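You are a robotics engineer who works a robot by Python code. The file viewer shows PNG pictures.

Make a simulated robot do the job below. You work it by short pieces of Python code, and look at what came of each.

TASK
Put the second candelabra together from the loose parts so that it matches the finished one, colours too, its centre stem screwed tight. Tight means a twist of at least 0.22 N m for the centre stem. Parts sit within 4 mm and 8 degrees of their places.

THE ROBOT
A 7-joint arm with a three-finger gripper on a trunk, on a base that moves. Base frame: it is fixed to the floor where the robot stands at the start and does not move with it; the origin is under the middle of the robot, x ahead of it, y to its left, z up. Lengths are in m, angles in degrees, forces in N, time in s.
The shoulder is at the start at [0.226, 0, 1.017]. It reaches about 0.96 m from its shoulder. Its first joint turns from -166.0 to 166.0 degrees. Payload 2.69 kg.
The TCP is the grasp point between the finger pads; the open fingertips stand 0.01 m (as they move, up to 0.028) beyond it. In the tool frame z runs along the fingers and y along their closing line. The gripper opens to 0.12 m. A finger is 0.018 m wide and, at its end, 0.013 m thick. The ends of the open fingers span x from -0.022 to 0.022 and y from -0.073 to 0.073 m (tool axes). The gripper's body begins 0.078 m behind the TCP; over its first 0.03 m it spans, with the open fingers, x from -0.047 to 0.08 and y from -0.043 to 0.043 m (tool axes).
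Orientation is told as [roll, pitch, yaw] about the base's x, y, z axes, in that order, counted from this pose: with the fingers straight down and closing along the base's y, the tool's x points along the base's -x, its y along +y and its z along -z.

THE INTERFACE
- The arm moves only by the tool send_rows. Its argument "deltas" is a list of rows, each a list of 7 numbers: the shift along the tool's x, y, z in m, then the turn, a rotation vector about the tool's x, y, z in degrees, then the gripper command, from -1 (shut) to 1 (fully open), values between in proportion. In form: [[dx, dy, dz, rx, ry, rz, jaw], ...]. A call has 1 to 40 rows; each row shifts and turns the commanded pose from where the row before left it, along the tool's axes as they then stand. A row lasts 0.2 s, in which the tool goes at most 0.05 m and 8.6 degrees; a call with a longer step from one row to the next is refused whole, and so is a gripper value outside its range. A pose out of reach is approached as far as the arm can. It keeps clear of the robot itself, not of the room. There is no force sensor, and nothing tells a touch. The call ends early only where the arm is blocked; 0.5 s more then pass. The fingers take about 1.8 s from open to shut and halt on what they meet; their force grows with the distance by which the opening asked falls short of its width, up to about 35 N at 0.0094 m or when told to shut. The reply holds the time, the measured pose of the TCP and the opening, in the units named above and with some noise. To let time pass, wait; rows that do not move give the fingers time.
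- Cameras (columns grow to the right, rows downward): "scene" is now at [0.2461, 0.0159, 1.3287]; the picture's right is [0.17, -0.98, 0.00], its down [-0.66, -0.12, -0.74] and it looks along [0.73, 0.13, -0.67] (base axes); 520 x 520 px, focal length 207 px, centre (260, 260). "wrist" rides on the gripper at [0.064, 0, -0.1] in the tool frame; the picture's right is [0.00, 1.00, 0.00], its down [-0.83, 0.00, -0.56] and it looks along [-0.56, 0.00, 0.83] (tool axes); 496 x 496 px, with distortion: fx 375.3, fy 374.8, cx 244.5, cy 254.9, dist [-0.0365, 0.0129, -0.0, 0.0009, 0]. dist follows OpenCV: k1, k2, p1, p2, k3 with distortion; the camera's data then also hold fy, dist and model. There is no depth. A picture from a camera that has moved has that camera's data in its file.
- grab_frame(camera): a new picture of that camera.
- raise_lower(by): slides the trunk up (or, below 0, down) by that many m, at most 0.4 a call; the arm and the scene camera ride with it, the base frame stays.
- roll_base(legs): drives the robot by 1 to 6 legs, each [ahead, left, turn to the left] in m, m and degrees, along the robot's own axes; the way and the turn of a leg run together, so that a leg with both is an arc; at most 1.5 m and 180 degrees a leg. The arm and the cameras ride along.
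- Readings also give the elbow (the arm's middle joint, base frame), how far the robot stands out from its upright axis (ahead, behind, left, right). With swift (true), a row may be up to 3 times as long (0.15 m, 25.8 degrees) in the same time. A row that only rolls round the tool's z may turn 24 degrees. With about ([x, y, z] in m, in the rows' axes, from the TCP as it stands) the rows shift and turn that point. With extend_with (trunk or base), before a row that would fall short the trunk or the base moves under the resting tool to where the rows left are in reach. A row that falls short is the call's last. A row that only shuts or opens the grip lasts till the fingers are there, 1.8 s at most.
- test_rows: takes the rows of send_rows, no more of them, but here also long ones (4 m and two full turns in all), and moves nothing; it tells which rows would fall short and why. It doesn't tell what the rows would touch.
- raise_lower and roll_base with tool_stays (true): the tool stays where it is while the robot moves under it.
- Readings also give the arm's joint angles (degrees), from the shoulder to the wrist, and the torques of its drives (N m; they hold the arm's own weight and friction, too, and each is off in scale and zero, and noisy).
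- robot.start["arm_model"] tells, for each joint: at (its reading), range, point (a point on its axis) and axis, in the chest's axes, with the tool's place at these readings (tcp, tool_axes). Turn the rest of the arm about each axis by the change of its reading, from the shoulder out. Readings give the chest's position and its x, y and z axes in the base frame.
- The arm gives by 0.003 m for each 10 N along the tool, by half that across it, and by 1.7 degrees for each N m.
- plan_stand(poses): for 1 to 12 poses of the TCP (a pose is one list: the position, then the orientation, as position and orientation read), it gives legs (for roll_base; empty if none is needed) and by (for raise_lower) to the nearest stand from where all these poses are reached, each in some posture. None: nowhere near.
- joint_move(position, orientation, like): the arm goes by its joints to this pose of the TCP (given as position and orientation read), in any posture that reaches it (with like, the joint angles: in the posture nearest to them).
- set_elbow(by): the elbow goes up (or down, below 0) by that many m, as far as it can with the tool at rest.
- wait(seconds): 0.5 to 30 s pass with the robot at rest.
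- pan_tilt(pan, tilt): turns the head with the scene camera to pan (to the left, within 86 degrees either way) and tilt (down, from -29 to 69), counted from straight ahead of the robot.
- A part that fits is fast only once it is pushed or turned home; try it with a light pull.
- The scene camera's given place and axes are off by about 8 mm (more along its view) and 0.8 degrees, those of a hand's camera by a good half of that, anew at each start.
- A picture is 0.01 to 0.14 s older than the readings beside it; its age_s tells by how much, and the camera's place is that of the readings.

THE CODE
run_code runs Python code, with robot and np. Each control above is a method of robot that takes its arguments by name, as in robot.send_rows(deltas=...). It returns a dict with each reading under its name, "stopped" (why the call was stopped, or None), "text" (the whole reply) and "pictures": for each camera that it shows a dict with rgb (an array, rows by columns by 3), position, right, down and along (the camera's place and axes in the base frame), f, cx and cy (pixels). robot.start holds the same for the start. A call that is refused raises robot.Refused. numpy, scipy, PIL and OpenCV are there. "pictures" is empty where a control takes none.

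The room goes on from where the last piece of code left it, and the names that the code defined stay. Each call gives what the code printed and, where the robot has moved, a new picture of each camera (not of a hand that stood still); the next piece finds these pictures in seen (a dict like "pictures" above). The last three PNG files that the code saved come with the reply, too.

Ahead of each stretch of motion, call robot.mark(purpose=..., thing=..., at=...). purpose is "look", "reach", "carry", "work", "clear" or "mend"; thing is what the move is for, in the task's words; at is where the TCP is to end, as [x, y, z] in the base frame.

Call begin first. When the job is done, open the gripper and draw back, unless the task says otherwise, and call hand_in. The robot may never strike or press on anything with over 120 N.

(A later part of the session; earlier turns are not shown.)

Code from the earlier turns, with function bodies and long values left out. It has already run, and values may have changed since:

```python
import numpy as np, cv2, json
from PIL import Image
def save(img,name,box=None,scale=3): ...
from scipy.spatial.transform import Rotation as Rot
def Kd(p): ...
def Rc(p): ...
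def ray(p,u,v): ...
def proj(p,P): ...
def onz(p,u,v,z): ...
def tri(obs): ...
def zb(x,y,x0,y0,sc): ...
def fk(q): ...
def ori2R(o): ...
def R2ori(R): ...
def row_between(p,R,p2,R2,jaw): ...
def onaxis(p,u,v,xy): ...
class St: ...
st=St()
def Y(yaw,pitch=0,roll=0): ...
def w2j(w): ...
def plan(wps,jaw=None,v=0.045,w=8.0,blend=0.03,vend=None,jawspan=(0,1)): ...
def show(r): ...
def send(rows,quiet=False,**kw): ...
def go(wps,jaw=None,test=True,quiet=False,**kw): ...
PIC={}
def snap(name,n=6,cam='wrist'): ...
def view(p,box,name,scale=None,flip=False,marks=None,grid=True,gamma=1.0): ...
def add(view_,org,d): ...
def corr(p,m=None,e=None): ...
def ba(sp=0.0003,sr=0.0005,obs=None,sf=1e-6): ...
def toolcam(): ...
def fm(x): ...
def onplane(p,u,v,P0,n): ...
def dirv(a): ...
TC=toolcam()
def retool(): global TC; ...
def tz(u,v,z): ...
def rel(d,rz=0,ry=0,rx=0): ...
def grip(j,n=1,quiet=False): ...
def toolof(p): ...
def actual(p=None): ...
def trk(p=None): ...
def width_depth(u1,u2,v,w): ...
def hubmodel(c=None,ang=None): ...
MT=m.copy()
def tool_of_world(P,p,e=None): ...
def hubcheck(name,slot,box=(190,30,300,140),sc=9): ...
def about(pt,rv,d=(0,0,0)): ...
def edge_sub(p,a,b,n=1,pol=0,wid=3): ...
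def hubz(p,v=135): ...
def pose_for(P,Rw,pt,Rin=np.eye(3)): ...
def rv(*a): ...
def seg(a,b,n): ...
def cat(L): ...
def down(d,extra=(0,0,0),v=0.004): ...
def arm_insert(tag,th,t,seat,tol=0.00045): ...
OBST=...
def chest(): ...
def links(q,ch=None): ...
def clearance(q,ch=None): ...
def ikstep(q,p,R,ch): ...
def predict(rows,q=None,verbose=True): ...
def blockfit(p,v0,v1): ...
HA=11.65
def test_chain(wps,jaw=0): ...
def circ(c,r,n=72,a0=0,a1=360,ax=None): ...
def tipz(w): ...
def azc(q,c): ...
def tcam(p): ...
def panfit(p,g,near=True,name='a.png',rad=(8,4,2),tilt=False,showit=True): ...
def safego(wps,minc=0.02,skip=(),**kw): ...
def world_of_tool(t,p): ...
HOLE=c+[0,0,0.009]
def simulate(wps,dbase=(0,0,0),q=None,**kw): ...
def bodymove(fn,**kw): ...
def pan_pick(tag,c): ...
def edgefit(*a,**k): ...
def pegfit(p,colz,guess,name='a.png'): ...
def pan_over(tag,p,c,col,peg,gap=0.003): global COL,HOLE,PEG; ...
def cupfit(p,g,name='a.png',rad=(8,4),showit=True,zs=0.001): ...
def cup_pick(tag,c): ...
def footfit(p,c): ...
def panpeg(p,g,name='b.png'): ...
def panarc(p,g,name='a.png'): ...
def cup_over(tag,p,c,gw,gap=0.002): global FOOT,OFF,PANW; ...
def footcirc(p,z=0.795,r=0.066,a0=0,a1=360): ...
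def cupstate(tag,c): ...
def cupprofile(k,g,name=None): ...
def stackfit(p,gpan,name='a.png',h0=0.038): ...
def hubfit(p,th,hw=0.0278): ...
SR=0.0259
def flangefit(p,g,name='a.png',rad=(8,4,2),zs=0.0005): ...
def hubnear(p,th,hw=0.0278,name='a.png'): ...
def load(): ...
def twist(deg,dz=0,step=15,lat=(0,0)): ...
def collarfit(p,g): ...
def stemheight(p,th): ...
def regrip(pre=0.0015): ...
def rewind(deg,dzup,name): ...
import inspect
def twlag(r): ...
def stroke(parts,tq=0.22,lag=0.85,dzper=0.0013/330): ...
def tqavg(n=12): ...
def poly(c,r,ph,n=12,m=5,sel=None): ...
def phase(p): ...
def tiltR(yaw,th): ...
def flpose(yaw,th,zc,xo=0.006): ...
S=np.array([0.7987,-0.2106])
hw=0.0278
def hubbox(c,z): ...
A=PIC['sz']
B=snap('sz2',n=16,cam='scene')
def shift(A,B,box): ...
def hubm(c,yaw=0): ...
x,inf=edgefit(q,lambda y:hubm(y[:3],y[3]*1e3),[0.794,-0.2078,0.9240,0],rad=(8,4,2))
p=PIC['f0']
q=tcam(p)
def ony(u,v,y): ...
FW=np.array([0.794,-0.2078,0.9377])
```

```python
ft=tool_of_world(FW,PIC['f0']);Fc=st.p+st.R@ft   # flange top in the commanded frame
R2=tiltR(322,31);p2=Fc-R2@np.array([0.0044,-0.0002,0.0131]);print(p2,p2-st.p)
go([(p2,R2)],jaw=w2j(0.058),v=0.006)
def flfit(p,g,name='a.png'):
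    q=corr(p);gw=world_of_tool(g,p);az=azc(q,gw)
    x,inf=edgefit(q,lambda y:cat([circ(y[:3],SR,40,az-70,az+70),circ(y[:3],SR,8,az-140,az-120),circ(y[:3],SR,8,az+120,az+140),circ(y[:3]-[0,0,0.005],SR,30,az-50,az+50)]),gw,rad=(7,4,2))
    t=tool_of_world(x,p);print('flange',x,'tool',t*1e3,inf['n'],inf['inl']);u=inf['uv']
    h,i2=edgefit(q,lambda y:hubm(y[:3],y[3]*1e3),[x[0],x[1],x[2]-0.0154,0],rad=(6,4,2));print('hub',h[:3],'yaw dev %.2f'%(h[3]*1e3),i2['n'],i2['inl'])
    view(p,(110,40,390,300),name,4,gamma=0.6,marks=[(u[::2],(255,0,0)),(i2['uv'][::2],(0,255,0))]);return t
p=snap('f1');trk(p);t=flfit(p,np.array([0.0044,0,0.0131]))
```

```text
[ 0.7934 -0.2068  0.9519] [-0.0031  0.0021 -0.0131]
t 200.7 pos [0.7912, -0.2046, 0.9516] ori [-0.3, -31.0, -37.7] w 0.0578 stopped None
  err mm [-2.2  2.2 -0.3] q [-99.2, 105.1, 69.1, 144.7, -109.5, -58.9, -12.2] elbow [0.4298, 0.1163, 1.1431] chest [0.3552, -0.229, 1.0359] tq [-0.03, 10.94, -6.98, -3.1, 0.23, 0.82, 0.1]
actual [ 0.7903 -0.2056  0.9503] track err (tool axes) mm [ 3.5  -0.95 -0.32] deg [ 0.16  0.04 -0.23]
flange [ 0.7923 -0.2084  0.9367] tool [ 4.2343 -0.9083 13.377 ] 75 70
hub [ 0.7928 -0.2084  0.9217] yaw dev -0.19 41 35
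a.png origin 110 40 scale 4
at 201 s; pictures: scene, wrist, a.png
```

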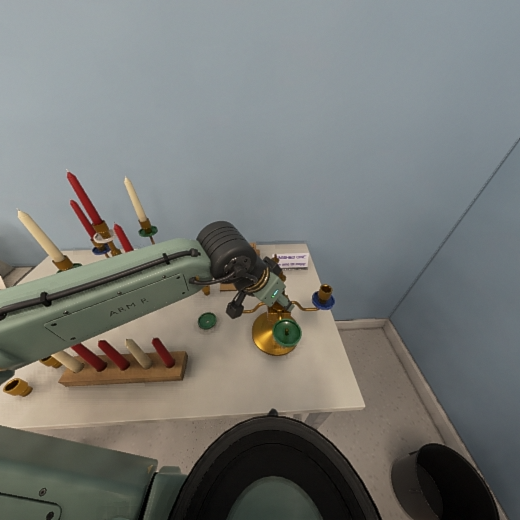

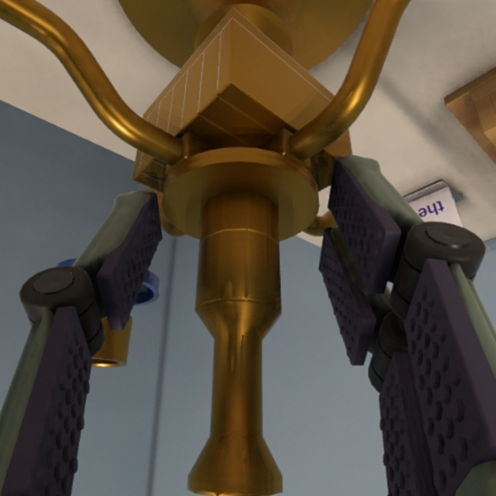

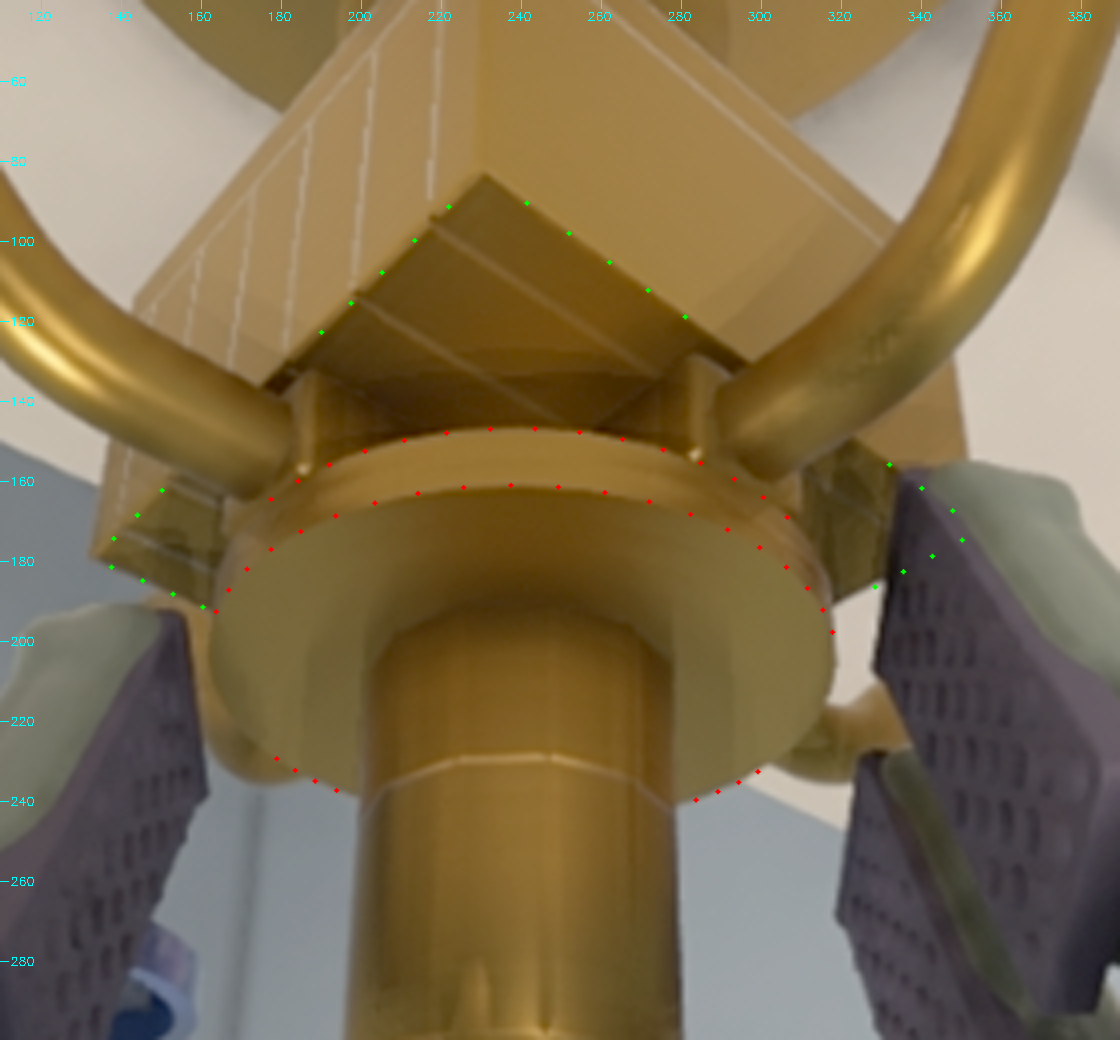

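```python
robot.mark(purpose='work',thing='centre stem',at=[float(x) for x in st.p])
r=send([[0,-0.0008,0,0,0,0,w2j(0.055)],[0,0,0,0,0,0,-1]],quiet=True);print(r['width'],r['joint torques'])
p=snap('f2');t=flfit(p,np.array([0.0042,0,0.0134]))
FC=st.p+st.R@np.array([t[0],0,t[2]])
def vtwist(deg,n=1):
    rows=[];p_,R_=st.p.copy(),st.R.copy()
    for k in range(1,n+1):
        Rz=Rot.from_rotvec([0,0,-deg*k/n],degrees=True).as_matrix();p2=FC+Rz@(st.p-FC);R2=Rz@st.R
        rows.append([float(x) for x in row_between(p_,R_,p2,R2,st.jaw)]);p_,R_=p2,R2
    r=send(rows,quiet=True);lr=Rot.from_matrix(ori2R(r['orientation']).T@st.R).as_rotvec(degrees=True)
    print('tq',r['joint torques'],'lag',lr.round(2),'w',r['width'],'pos err',((np.array(r['position'])-st.p)*1e3).round(1));return r
if r['width']>0.046:
    vtwist(4,2);p=snap('f3');t=flfit(p,t,'b.png')
```

```text
0.0515 [0.35, 10.84, -6.9, -3.87, 0.06, 0.82, 0.14]
flange [ 0.7944 -0.2076  0.9378] tool [ 4.7168 -0.1431 12.653 ] 74 69
hub [ 0.7951 -0.2077  0.9226] yaw dev -0.05 41 32
a.png origin 110 40 scale 4
tq [1.26, 11.11, -7.53, -3.15, 0.13, 1.78, 0.35] lag [0.47 0.   0.94] w 0.0511 pos err [-3.8  2.4  0.2]
flange [ 0.795  -0.2081  0.9383] tool [ 3.5047 -0.0855 13.4646] 75 71
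hub [ 0.7958 -0.2084  0.9227] yaw dev 0.22 37 29
b.png origin 110 40 scale 4
at 203 s; pictures: scene, wrist, a.png, b.png
```

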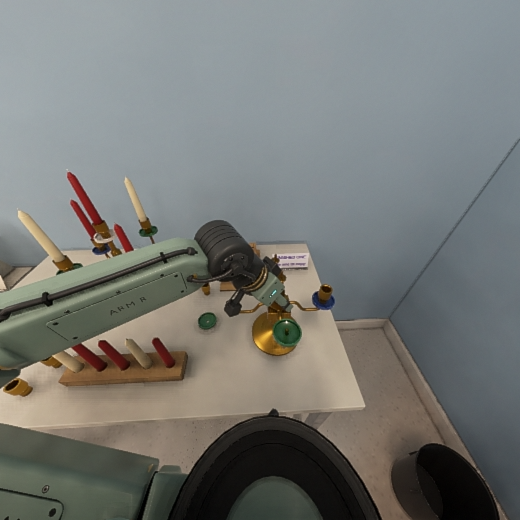

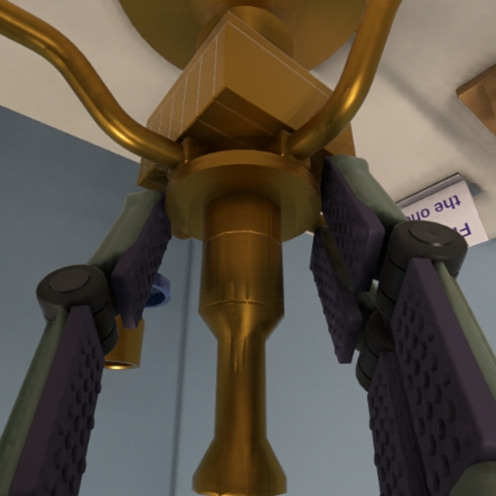

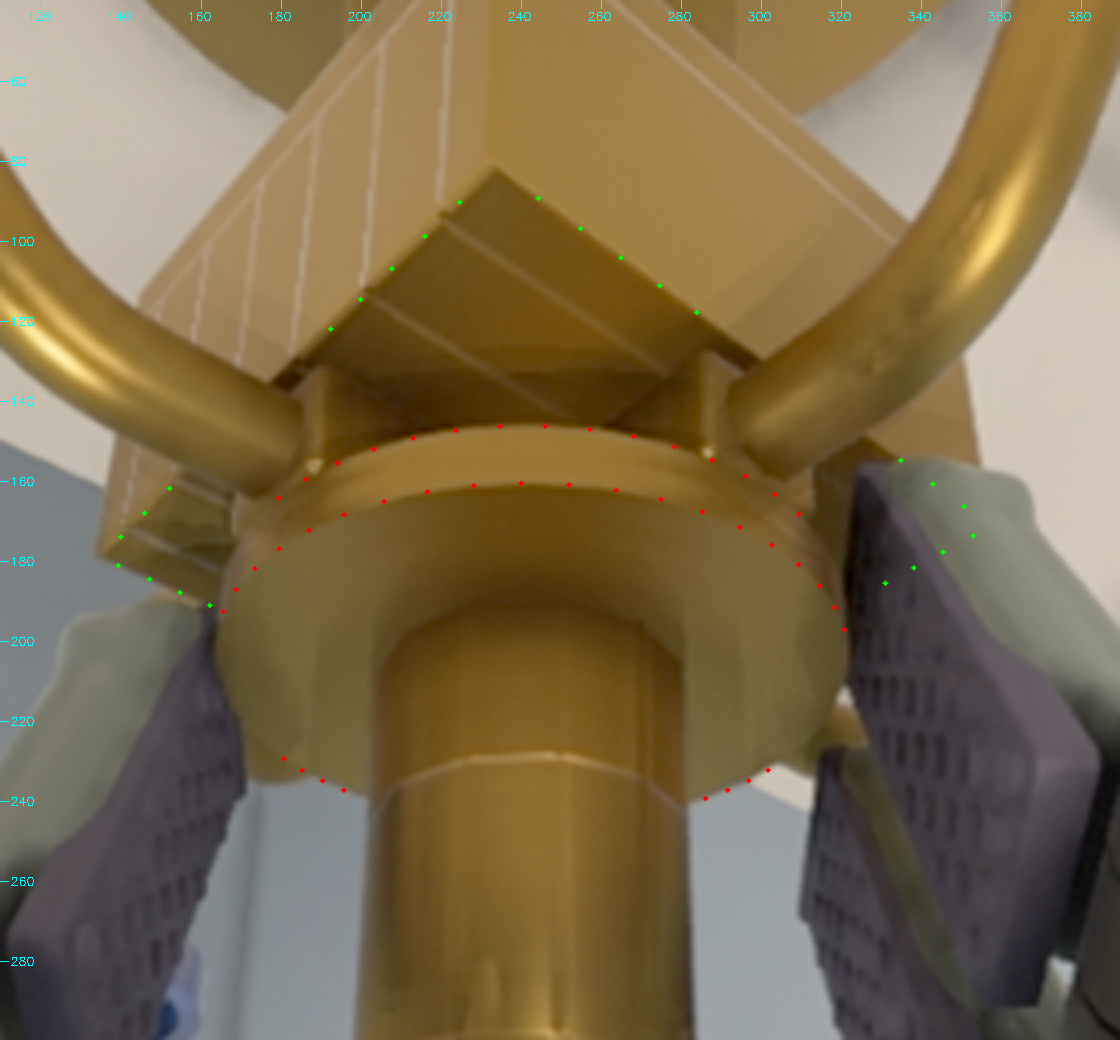

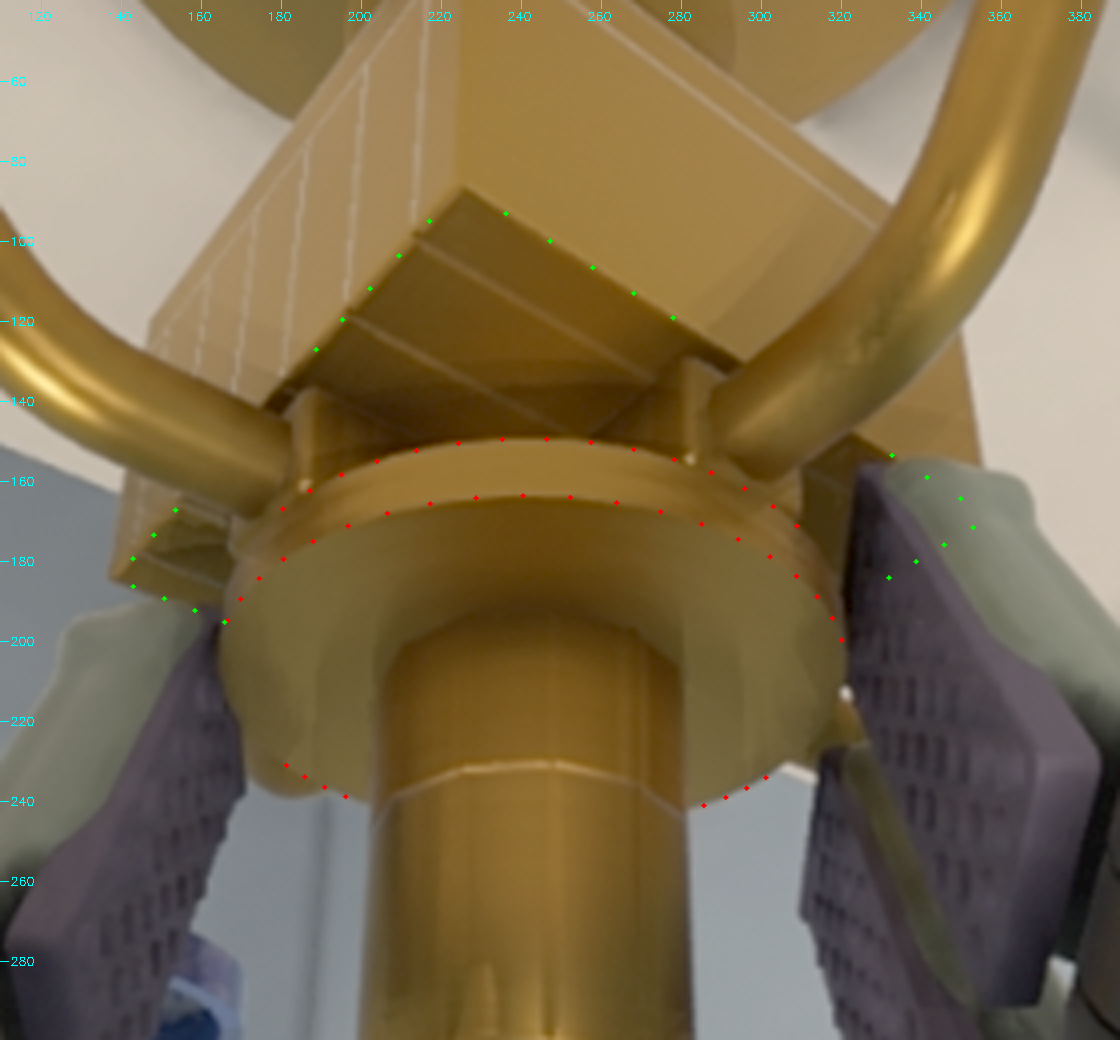

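```python
r=vtwist(5,2);T=[r['joint torques']]
for i in range(5): r=robot.wait(seconds=0.5);T.append(r['joint torques']);st.last=r
print(np.array(T)[:,6],np.array(T)[1:].mean(0))
p=snap('f4');t=flfit(p,t,'a.png')
ims=[cv2.resize((255*(PIC[k]['rgb'][200:496,180:300]/255.)**0.6).astype(np.uint8),None,fx=3,fy=3,interpolation=cv2.INTER_CUBIC) for k in ['f2','f3','f4']]
Image.fromarray(np.hstack(ims)).save('b.png')
```

```text
tq [2.55, 10.29, -8.1, -2.24, -0.26, 2.02, 0.44] lag [ 0.77 -0.1   1.46] w 0.0511 pos err [-2.9  2.3 -1.1]
[0.44 0.22 0.26 0.31 0.26 0.37] [ 2.466 10.992 -8.092 -2.16  -0.34   2.102  0.284]
flange [ 0.7946 -0.208   0.9365] tool [ 2.7583 -0.1423 13.8565] 78 73
hub [ 0.7938 -0.207   0.923 ] yaw dev 0.39 35 32
a.png origin 110 40 scale 4
at 206 s; pictures: scene, wrist, a.png, b.png
```

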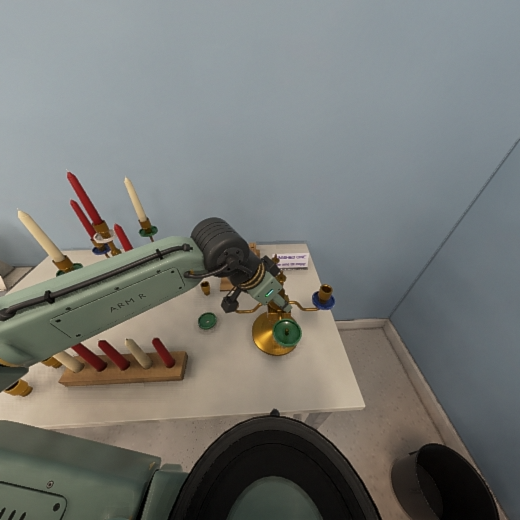

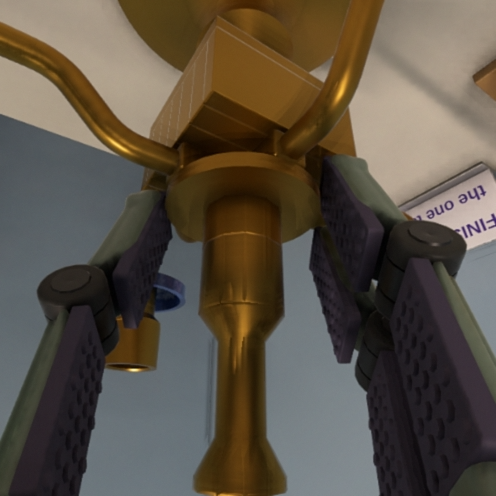

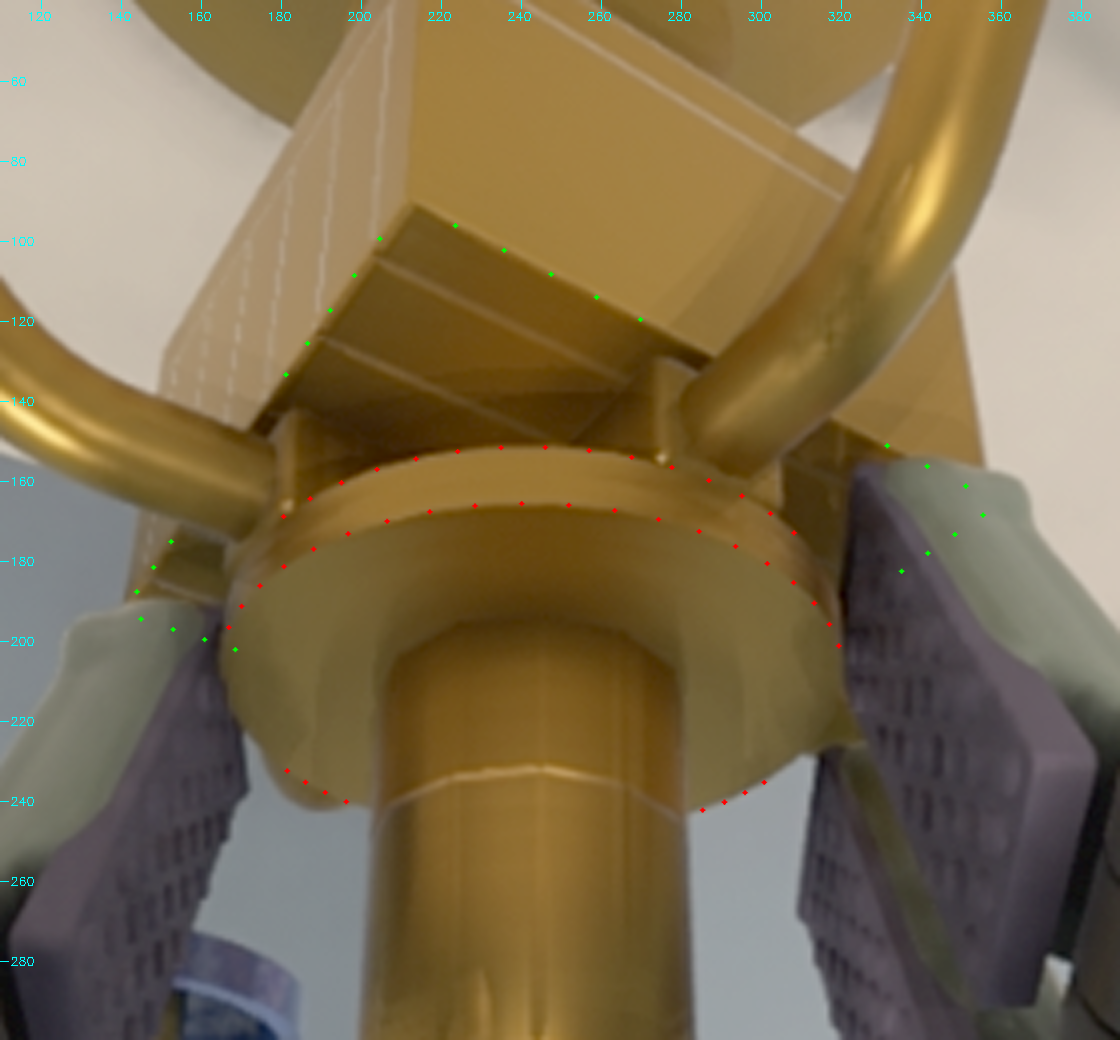

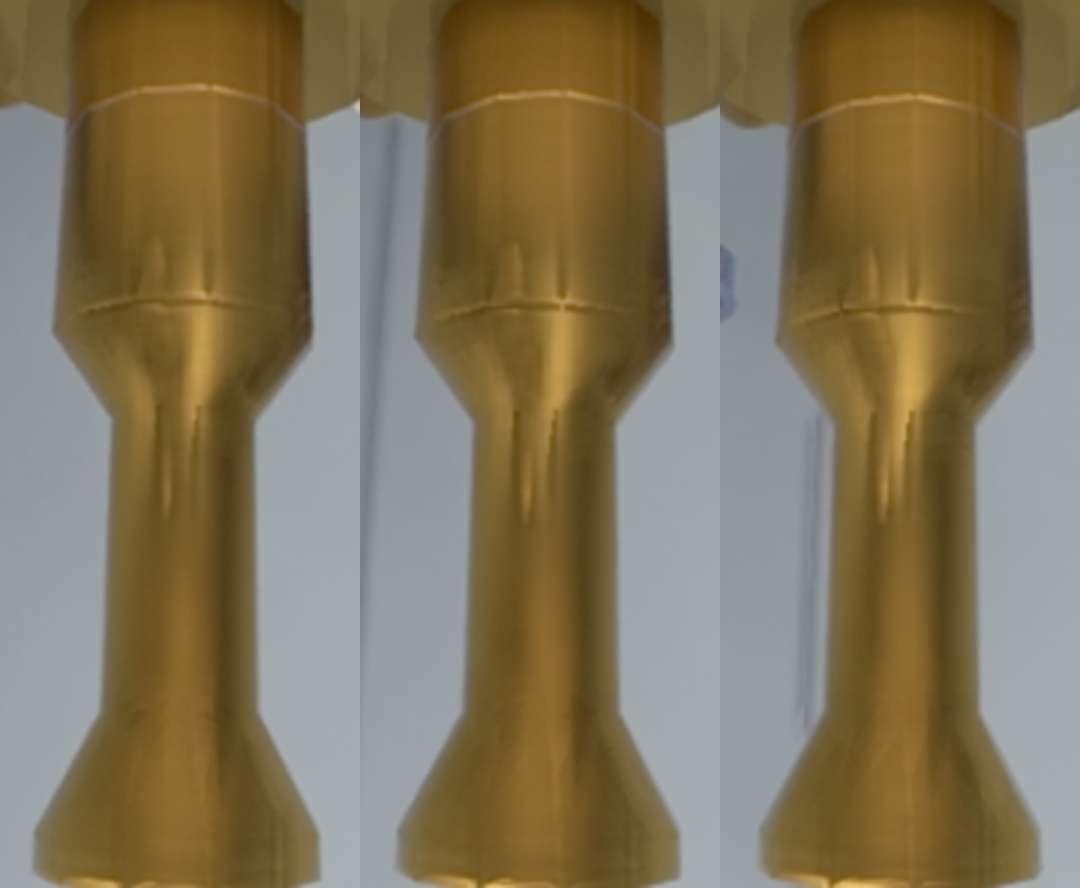

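```python
print(OBST if not isinstance(OBST,dict) else {k:v for k,v in OBST.items()})
s=PIC['sz2']
G1=np.array([0.797,-0.002,0.801])
```

```text
{'M_FR': (array([0.821, 0.17 ]), 0.79, 1.1, 0.02), 'M_BL': (array([0.905, 0.38 ]), 0.79, 1.1, 0.02), 'M_FL': (array([0.758, 0.317]), 0.79, 1.15, 0.02), 'M_BR': (array([0.968, 0.233]), 0.79, 1.15, 0.02), 'M_C': (array([0.863, 0.275]), 0.79, 1.19, 0.02), 'front': (array([ 0.6874, -0.2331]), 0.79, 0.992, 0.012), 'left': (array([ 0.7757, -0.0999]), 0.79, 0.945, 0.012), 'stud': (array([ 0.7982, -0.2107]), 0.79, 0.95, 0.02), 'stem': (array([ 0.67, -0.04]), 0.79, 0.9, 0.015), 'cand0': (array([0.655, 0.04 ]), 0.79, 0.945, 0.012), 'cand1': (array([0.6436, 0.0907]), 0.79, 0.945, 0.012), 'cand2': (array([0.6321, 0.1415]), 0.79, 0.945, 0.012), 'cand3': (array([0.6207, 0.1922]), 0.79, 0.945, 0.012), 'cand4': (array([0.6093, 0.2429]), 0.79, 0.945, 0.012), 'right': (array([ 0.821 , -0.3215]), 0.79, 0.945, 0.012), 'frontpan': (array([ 0.6877, -0.2331]), 0.79, 0.982, 0.028), 'rightpan': (array([ 0.8211, -0.3203]), 0.79, 0.935, 0.028), 'rightcup': (array([ 0.8193, -0.3208]), 0.79, 0.975, 0.016), 'back': (array([ 0.9089, -0.188 ]), 0.79, 0.992, 0.012)}
(p, u, v, z)
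at 206 s; pictures: none, as the robot has not moved
```

```python
OBST.pop('stem');OBST['stud']=(np.array([0.7985,-0.2107]),0.79,1.042,0.012)
robot.mark(purpose='clear',thing='centre stem',at=[0.77,-0.185,1.0])
send([[0,0,0,0,0,0,w2j(0.062)]],quiet=True)
robot.mark(purpose='reach',thing='green drip pan',at=[0.797,-0.002,0.812])
YAW=-30
p1=st.p+st.R@np.array([0.004,0,-0.055]);print(p1)
safego([(p1,st.R,0.025),([0.790,-0.09,1.01],tiltR(-38,14)),([0.797,-0.002,0.96],Y(YAW)),([0.797,-0.002,0.842],Y(YAW),0.035)],jaw=w2j(0.068),skip=('hand',),blend=0.04)
p=snap('g1a');trk(p);c=panfit(p,tool_of_world(G1,p),rad=(10,5,2));print(world_of_tool(c,p))
```

```text
[ 0.7715 -0.1839  0.9969]
pred q [ -95.  107.   93.  122. -103.  -79.    5.] elbow [0.461 0.117 1.139] clear [((0.079, 10), ('wrist', 'M_FR')), ((0.084, 10), ('wrist', 'left')), ((0.091, 10), ('fore', 'M_FR'))]
t 209.3 pos [0.7929, -0.0016, 0.8399] ori [-0.4, 0.1, -29.5] w 0.0684 stopped None
  err mm [-4.1  0.4 -2.1] q [-95.4, 103.2, 91.1, 122.1, -101.0, -82.2, 3.5] elbow [0.4575, 0.1206, 1.1179] chest [0.3551, -0.229, 1.0355] tq [1.11, 15.51, -9.0, -0.81, 0.09, -0.04, 0.03]
actual [ 0.7933 -0.003   0.8396] track err (tool axes) mm [ 2.74 -2.69  2.42] deg [ 0.28 -0.08 -0.53]
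pan rim top in tool [-0.0032  0.0012  0.0395] [] 132 131 0.1
a.png origin 147 111 scale 5
[ 0.7966 -0.0037  0.8001]
at 209 s; pictures: scene, wrist, a.png
```

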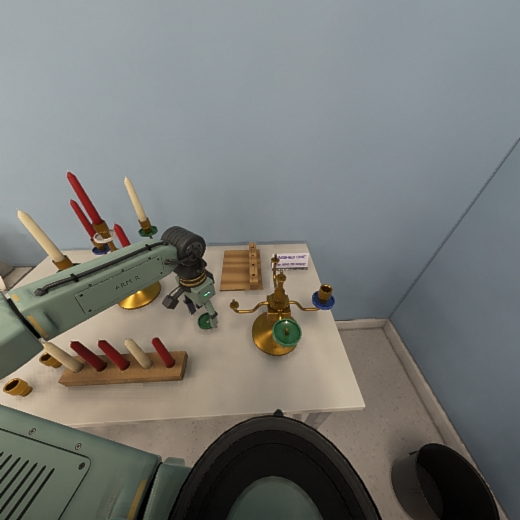

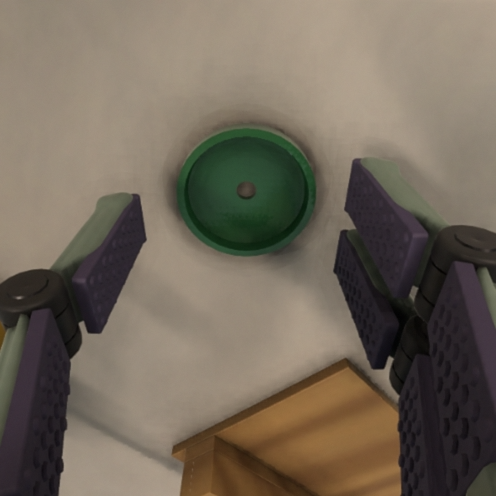

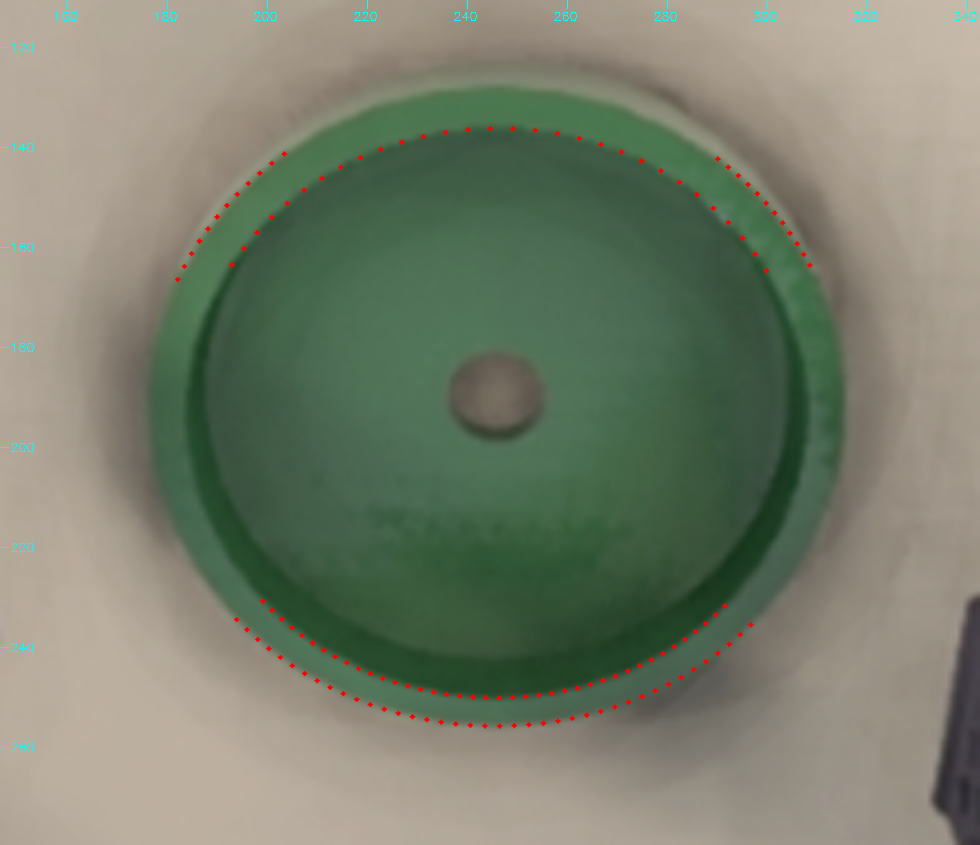

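```python
c=pan_pick('g1',c)
PB=np.array([0.909,-0.188,0.992])
robot.mark(purpose='carry',thing='green drip pan',at=[0.909,-0.188,0.99])
tgt=PB+0.046*dirv(YAW)+[0,0,0.036]
safego([(st.p+[0,0,0.14],None),([0.87,-0.08,1.03],None),(tgt,Y(YAW),0.04)],skip=('hand',),blend=0.05)
p=snap('g1g');trk(p);c2=panfit(p,c,tilt=True,name='b.png');col,peg=pegfit(p,0.970,PB)
```

```text
t 210.7 pos [0.7958, -0.0039, 0.8105] ori [-0.4, 0.0, -29.5] w 0.0634 stopped None
  err mm [-4.6 -1.3 -2. ] q [-94.3, 100.8, 94.5, 121.9, -97.2, -80.6, 2.7] elbow [0.4647, 0.1279, 1.0999] chest [0.3552, -0.229, 1.0354] tq [0.58, 15.42, -8.9, -0.35, 0.14, -0.12, -0.02]
actual [ 0.7958 -0.0017  0.8113] track err (tool axes) mm [ 4.4  -1.57  1.25] deg [ 0.41 -0.08 -0.57]
pan rim top in tool [-0.0001 -0.0005  0.0101] [] 131 129 0.09
b.png origin 127 129 scale 4
t 211.5 pos [0.7959, -0.004, 0.8106] ori [-0.4, 0.0, -29.5] w 0.053 stopped None
  err mm [-4.3 -1.  -1.8] q [-94.3, 100.8, 94.5, 121.9, -97.2, -80.6, 2.7] elbow [0.4647, 0.1279, 1.0999] chest [0.3552, -0.229, 1.0354] tq [-0.05, 15.39, -9.34, -0.13, -0.02, -0.07, -0.01]
pan rim top in tool [-0.0002 -0.0002  0.0103] [-0.2304 -0.1031] 128 128 0.07
b.png origin 129 129 scale 4
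pred q [ -55.  121.   84.   94. -121.  -94.  -11.] elbow [0.66  0.003 1.223] clear [((0.077, 0), ('wrist', 'left')), ((0.079, 0), ('wrist', 'M_FR')), ((0.088, 0), ('fore', 'cand0'))]
t 214.2 pos [0.9481, -0.2091, 1.0262] ori [-0.2, 0.3, -29.4] w 0.053 stopped None
  err mm [-0.7  1.9 -1.8] q [-54.2, 115.1, 79.2, 93.6, -116.2, -98.3, -14.5] elbow [0.6721, 0.0122, 1.1948] chest [0.3552, -0.229, 1.0359] tq [-0.08, 16.91, -9.2, -3.12, 0.08, -0.02, -0.03]
actual [ 0.9489 -0.2094  1.0259] track err (tool axes) mm [0.79 1.43 2.11] deg [ 0.34  0.19 -0.58]
pan rim top in tool [ 0.     -0.0001  0.0099] [-0.1252  0.3806] 130 129 0.06
b.png origin 128 129 scale 4
collar [47.5285 -3.264  12.1687] z 0.05588966726486988 51 peg top [48.0333 -3.444 ] 0.03388966726486988 24
a.png origin 187 0 scale 8
at 214 s; pictures: scene, wrist, b.png, a.png
```

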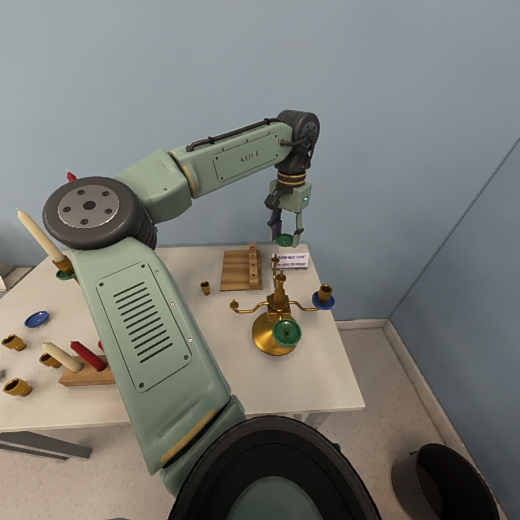

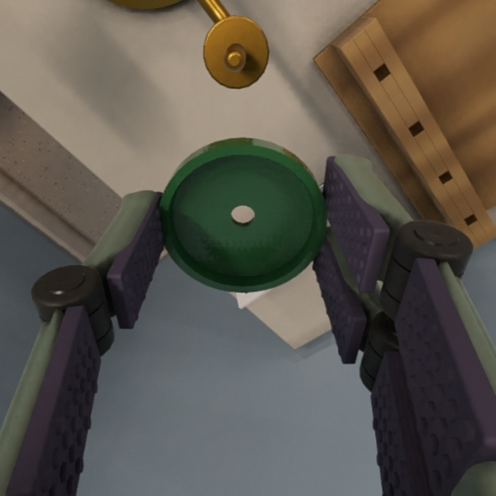

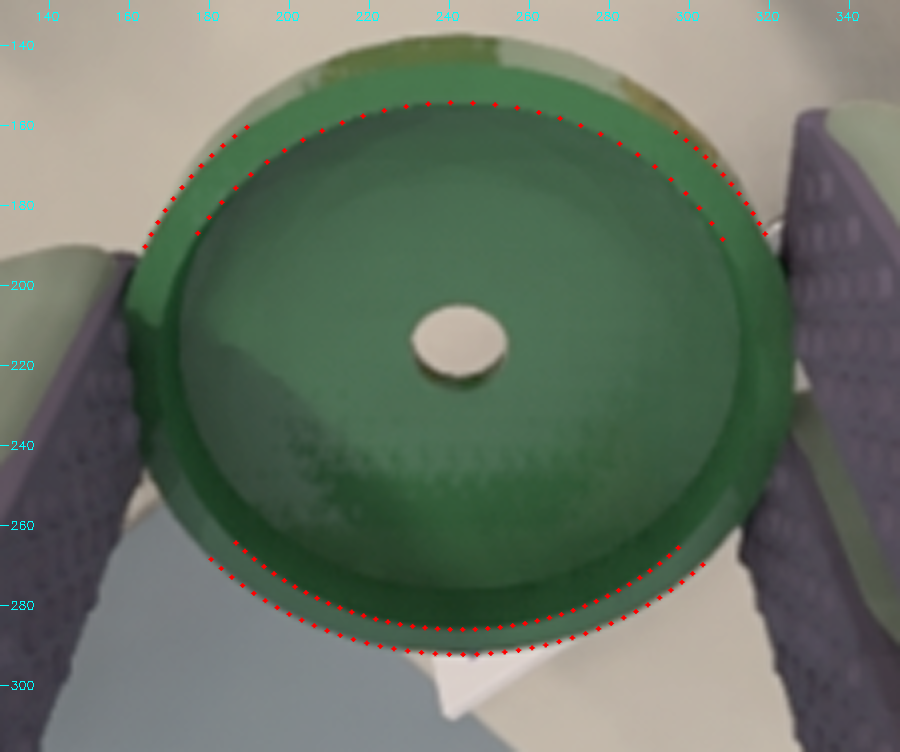

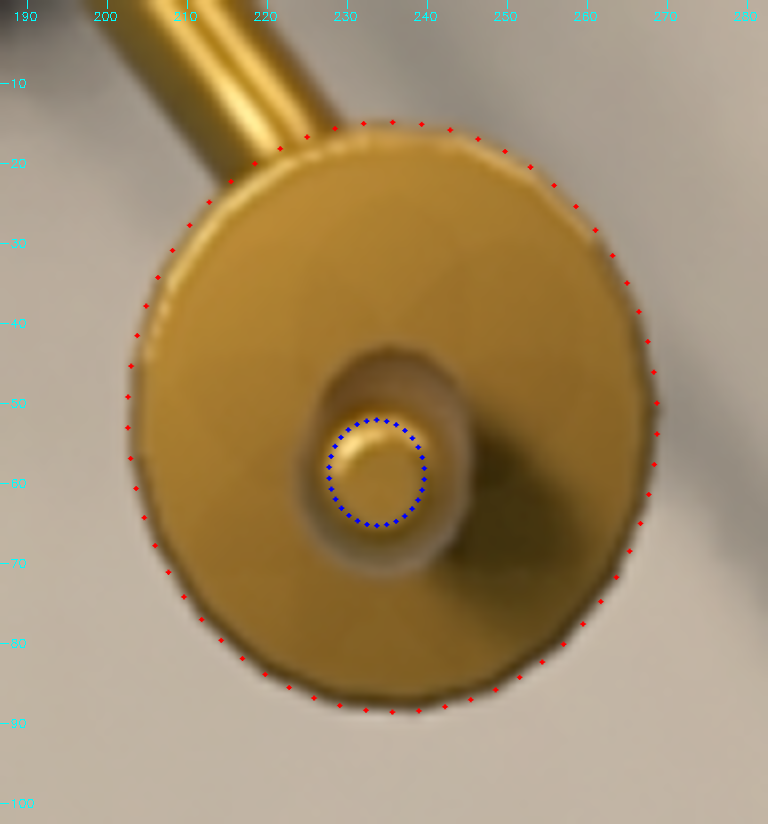

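```python
t=pan_over('g1',p,c2,col,peg,gap=0.005)
```

```text
t 215.2 pos [0.9031, -0.1887, 1.0168] ori [-0.3, 0.0, -29.5] w 0.053 stopped None
  err mm [-2.5  1.2 -1.2] q [-62.1, 111.0, 73.5, 103.8, -114.9, -99.8, -17.7] elbow [0.6401, 0.0505, 1.1748] chest [0.3544, -0.2285, 1.0369] tq [0.42, 15.74, -8.36, -2.4, -0.07, -0.12, -0.02]
actual [ 0.9038 -0.1879  1.0168] track err (tool axes) mm [2.55 0.84 1.17] deg [ 0.31 -0.13 -0.52]
peg in tool [-0.0016 -0.0001  0.0247] hole [ 0.     -0.0001  0.0189] PEG [ 0.9051 -0.1889  0.9922] COL [ 0.9055 -0.1891  0.9702]
a.png origin 217 189 scale 16
at 215 s; pictures: scene, wrist, a.png
```

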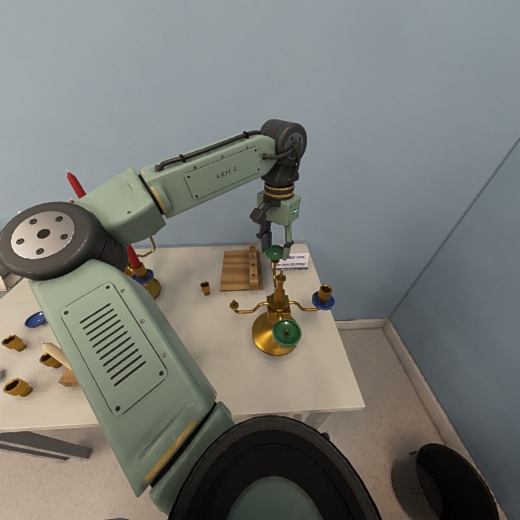

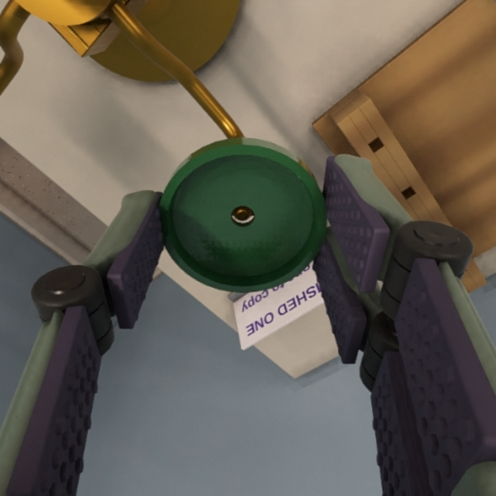

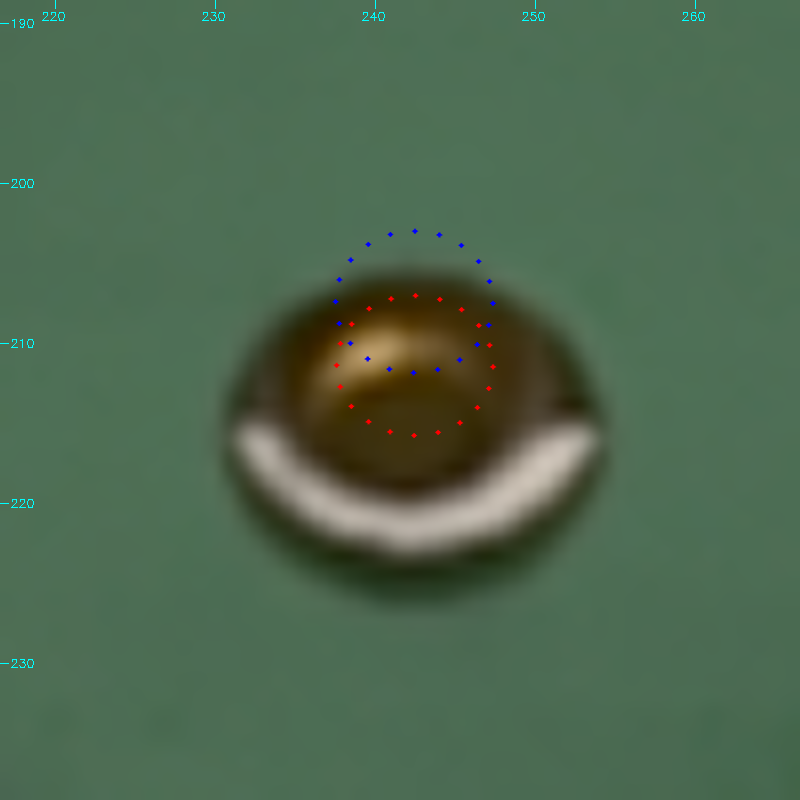

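```python
go([rel([-0.0019,-0.0001,0.001]),rel([-0.0019,-0.0001,0.010])],v=0.004,blend=0.001)
p=snap('g1i');trk(p);c3=panfit(p,c2,tilt=True,name='b.png');u=proj(TC,HOLE)[0].astype(int)
view(p,(u[0]-30,u[1]-25,u[0]+30,u[1]+35),'a.png',14,gamma=0.7)
```

```text
t 216.2 pos [0.9054, -0.1904, 1.0059] ori [-0.3, 0.0, -29.3] w 0.053 stopped None
  err mm [-1.8  0.5 -2.1] q [-61.6, 110.2, 74.4, 104.2, -114.0, -99.1, -18.1] elbow [0.6447, 0.0495, 1.1726] chest [0.3543, -0.2284, 1.0369] tq [-0.21, 15.62, -8.73, -2.18, 0.01, 0.03, 0.09]
actual [ 0.906  -0.1888  1.0079] track err (tool axes) mm [2.1  1.25 0.1 ] deg [ 0.31 -0.02 -0.61]
pan rim top in tool [ 0.     -0.0002  0.01  ] [-0.2453  0.3392] 131 128 0.08
b.png origin 128 129 scale 4
a.png origin 212 189 scale 14
at 216 s; pictures: scene, wrist, b.png, a.png
```

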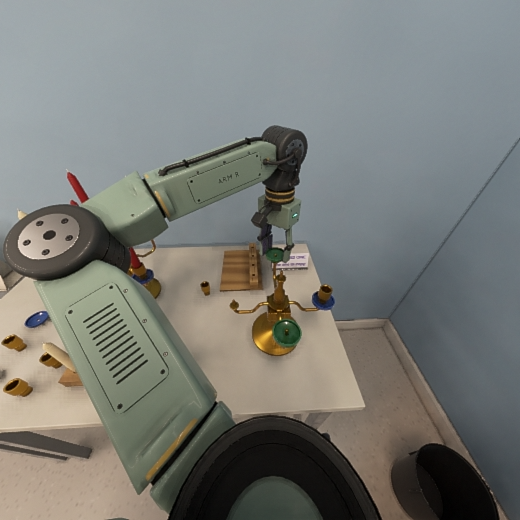

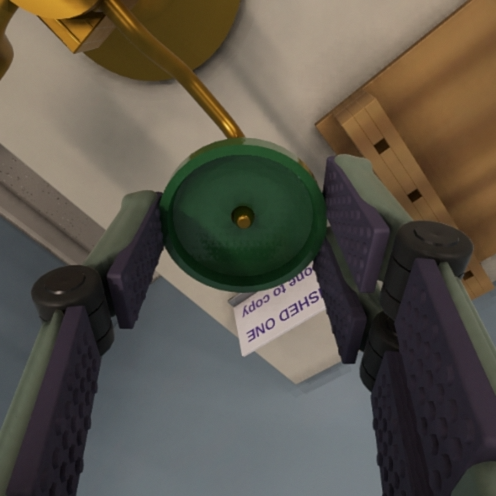

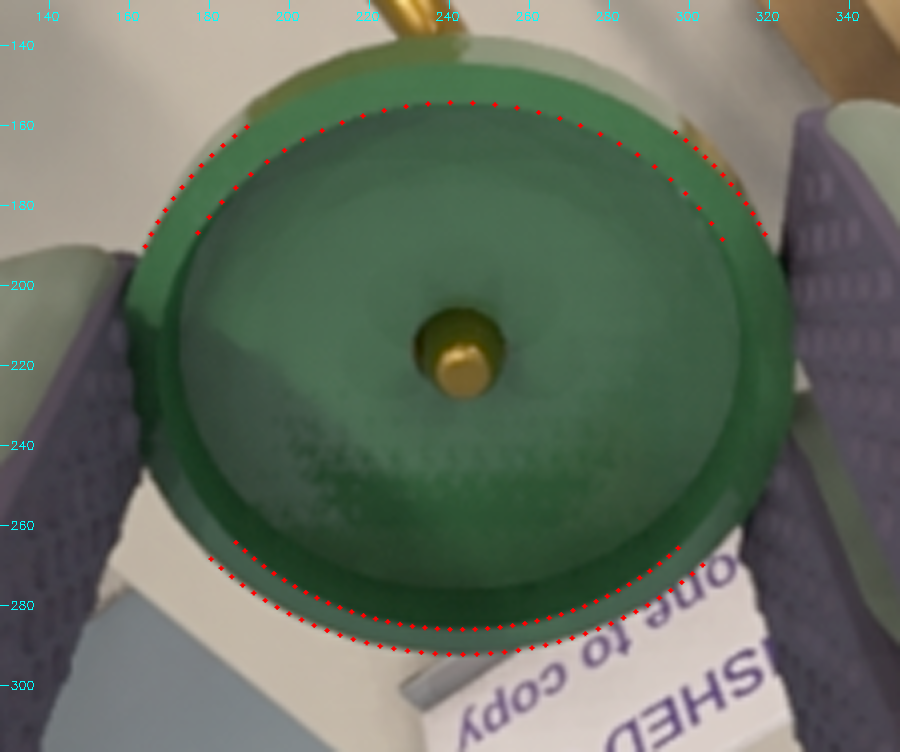

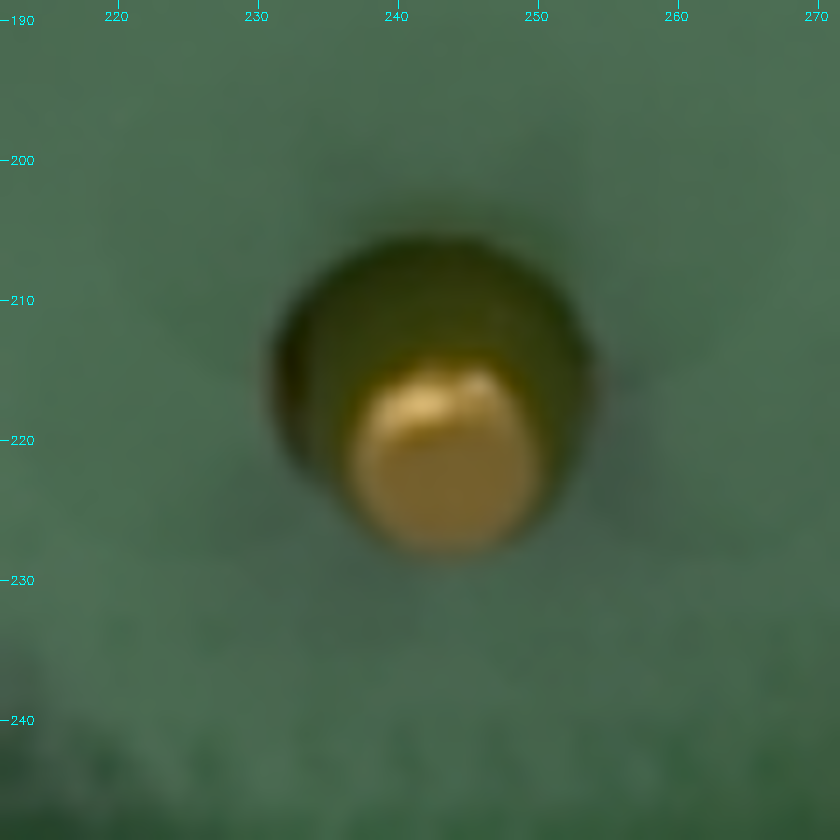

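```python
go([rel([0,0.0003,0.0138])],v=0.005)
p=snap('g1j');trk(p);c3=panfit(p,c2,tilt=True,name='b.png');print('rim world',world_of_tool(c3,p),st.last['joint torques'])
view(p,(u[0]-30,u[1]-25,u[0]+30,u[1]+55),'a.png',11,gamma=0.7,marks=[(proj(TC,np.array([[0,0,c3[2]+0.008-k*0.005] for k in range(6)])),(255,0,0))])
```

```text
t 217.3 pos [0.9055, -0.1887, 0.9952] ori [-0.3, -0.1, -29.3] w 0.053 stopped None
  err mm [-1.9  1.9  1. ] q [-61.8, 109.2, 75.2, 105.3, -112.9, -98.3, -18.4] elbow [0.6424, 0.0535, 1.1626] chest [0.354, -0.2285, 1.0371] tq [0.6, 13.81, -6.09, -0.7, 0.05, -0.01, 0.02]
actual [ 0.9064 -0.1887  0.9947] track err (tool axes) mm [ 1.8   1.23 -0.44] deg [ 0.31 -0.05 -0.53]
pan rim top in tool [-0.     -0.0002  0.0099] [-0.2392  0.3184] 132 129 0.07
b.png origin 128 129 scale 4
rim world [ 0.9063 -0.1889  0.9847] [0.6, 13.81, -6.09, -0.7, 0.05, -0.01, 0.02]
a.png origin 212 189 scale 11
at 217 s; pictures: scene, wrist, b.png, a.png
```

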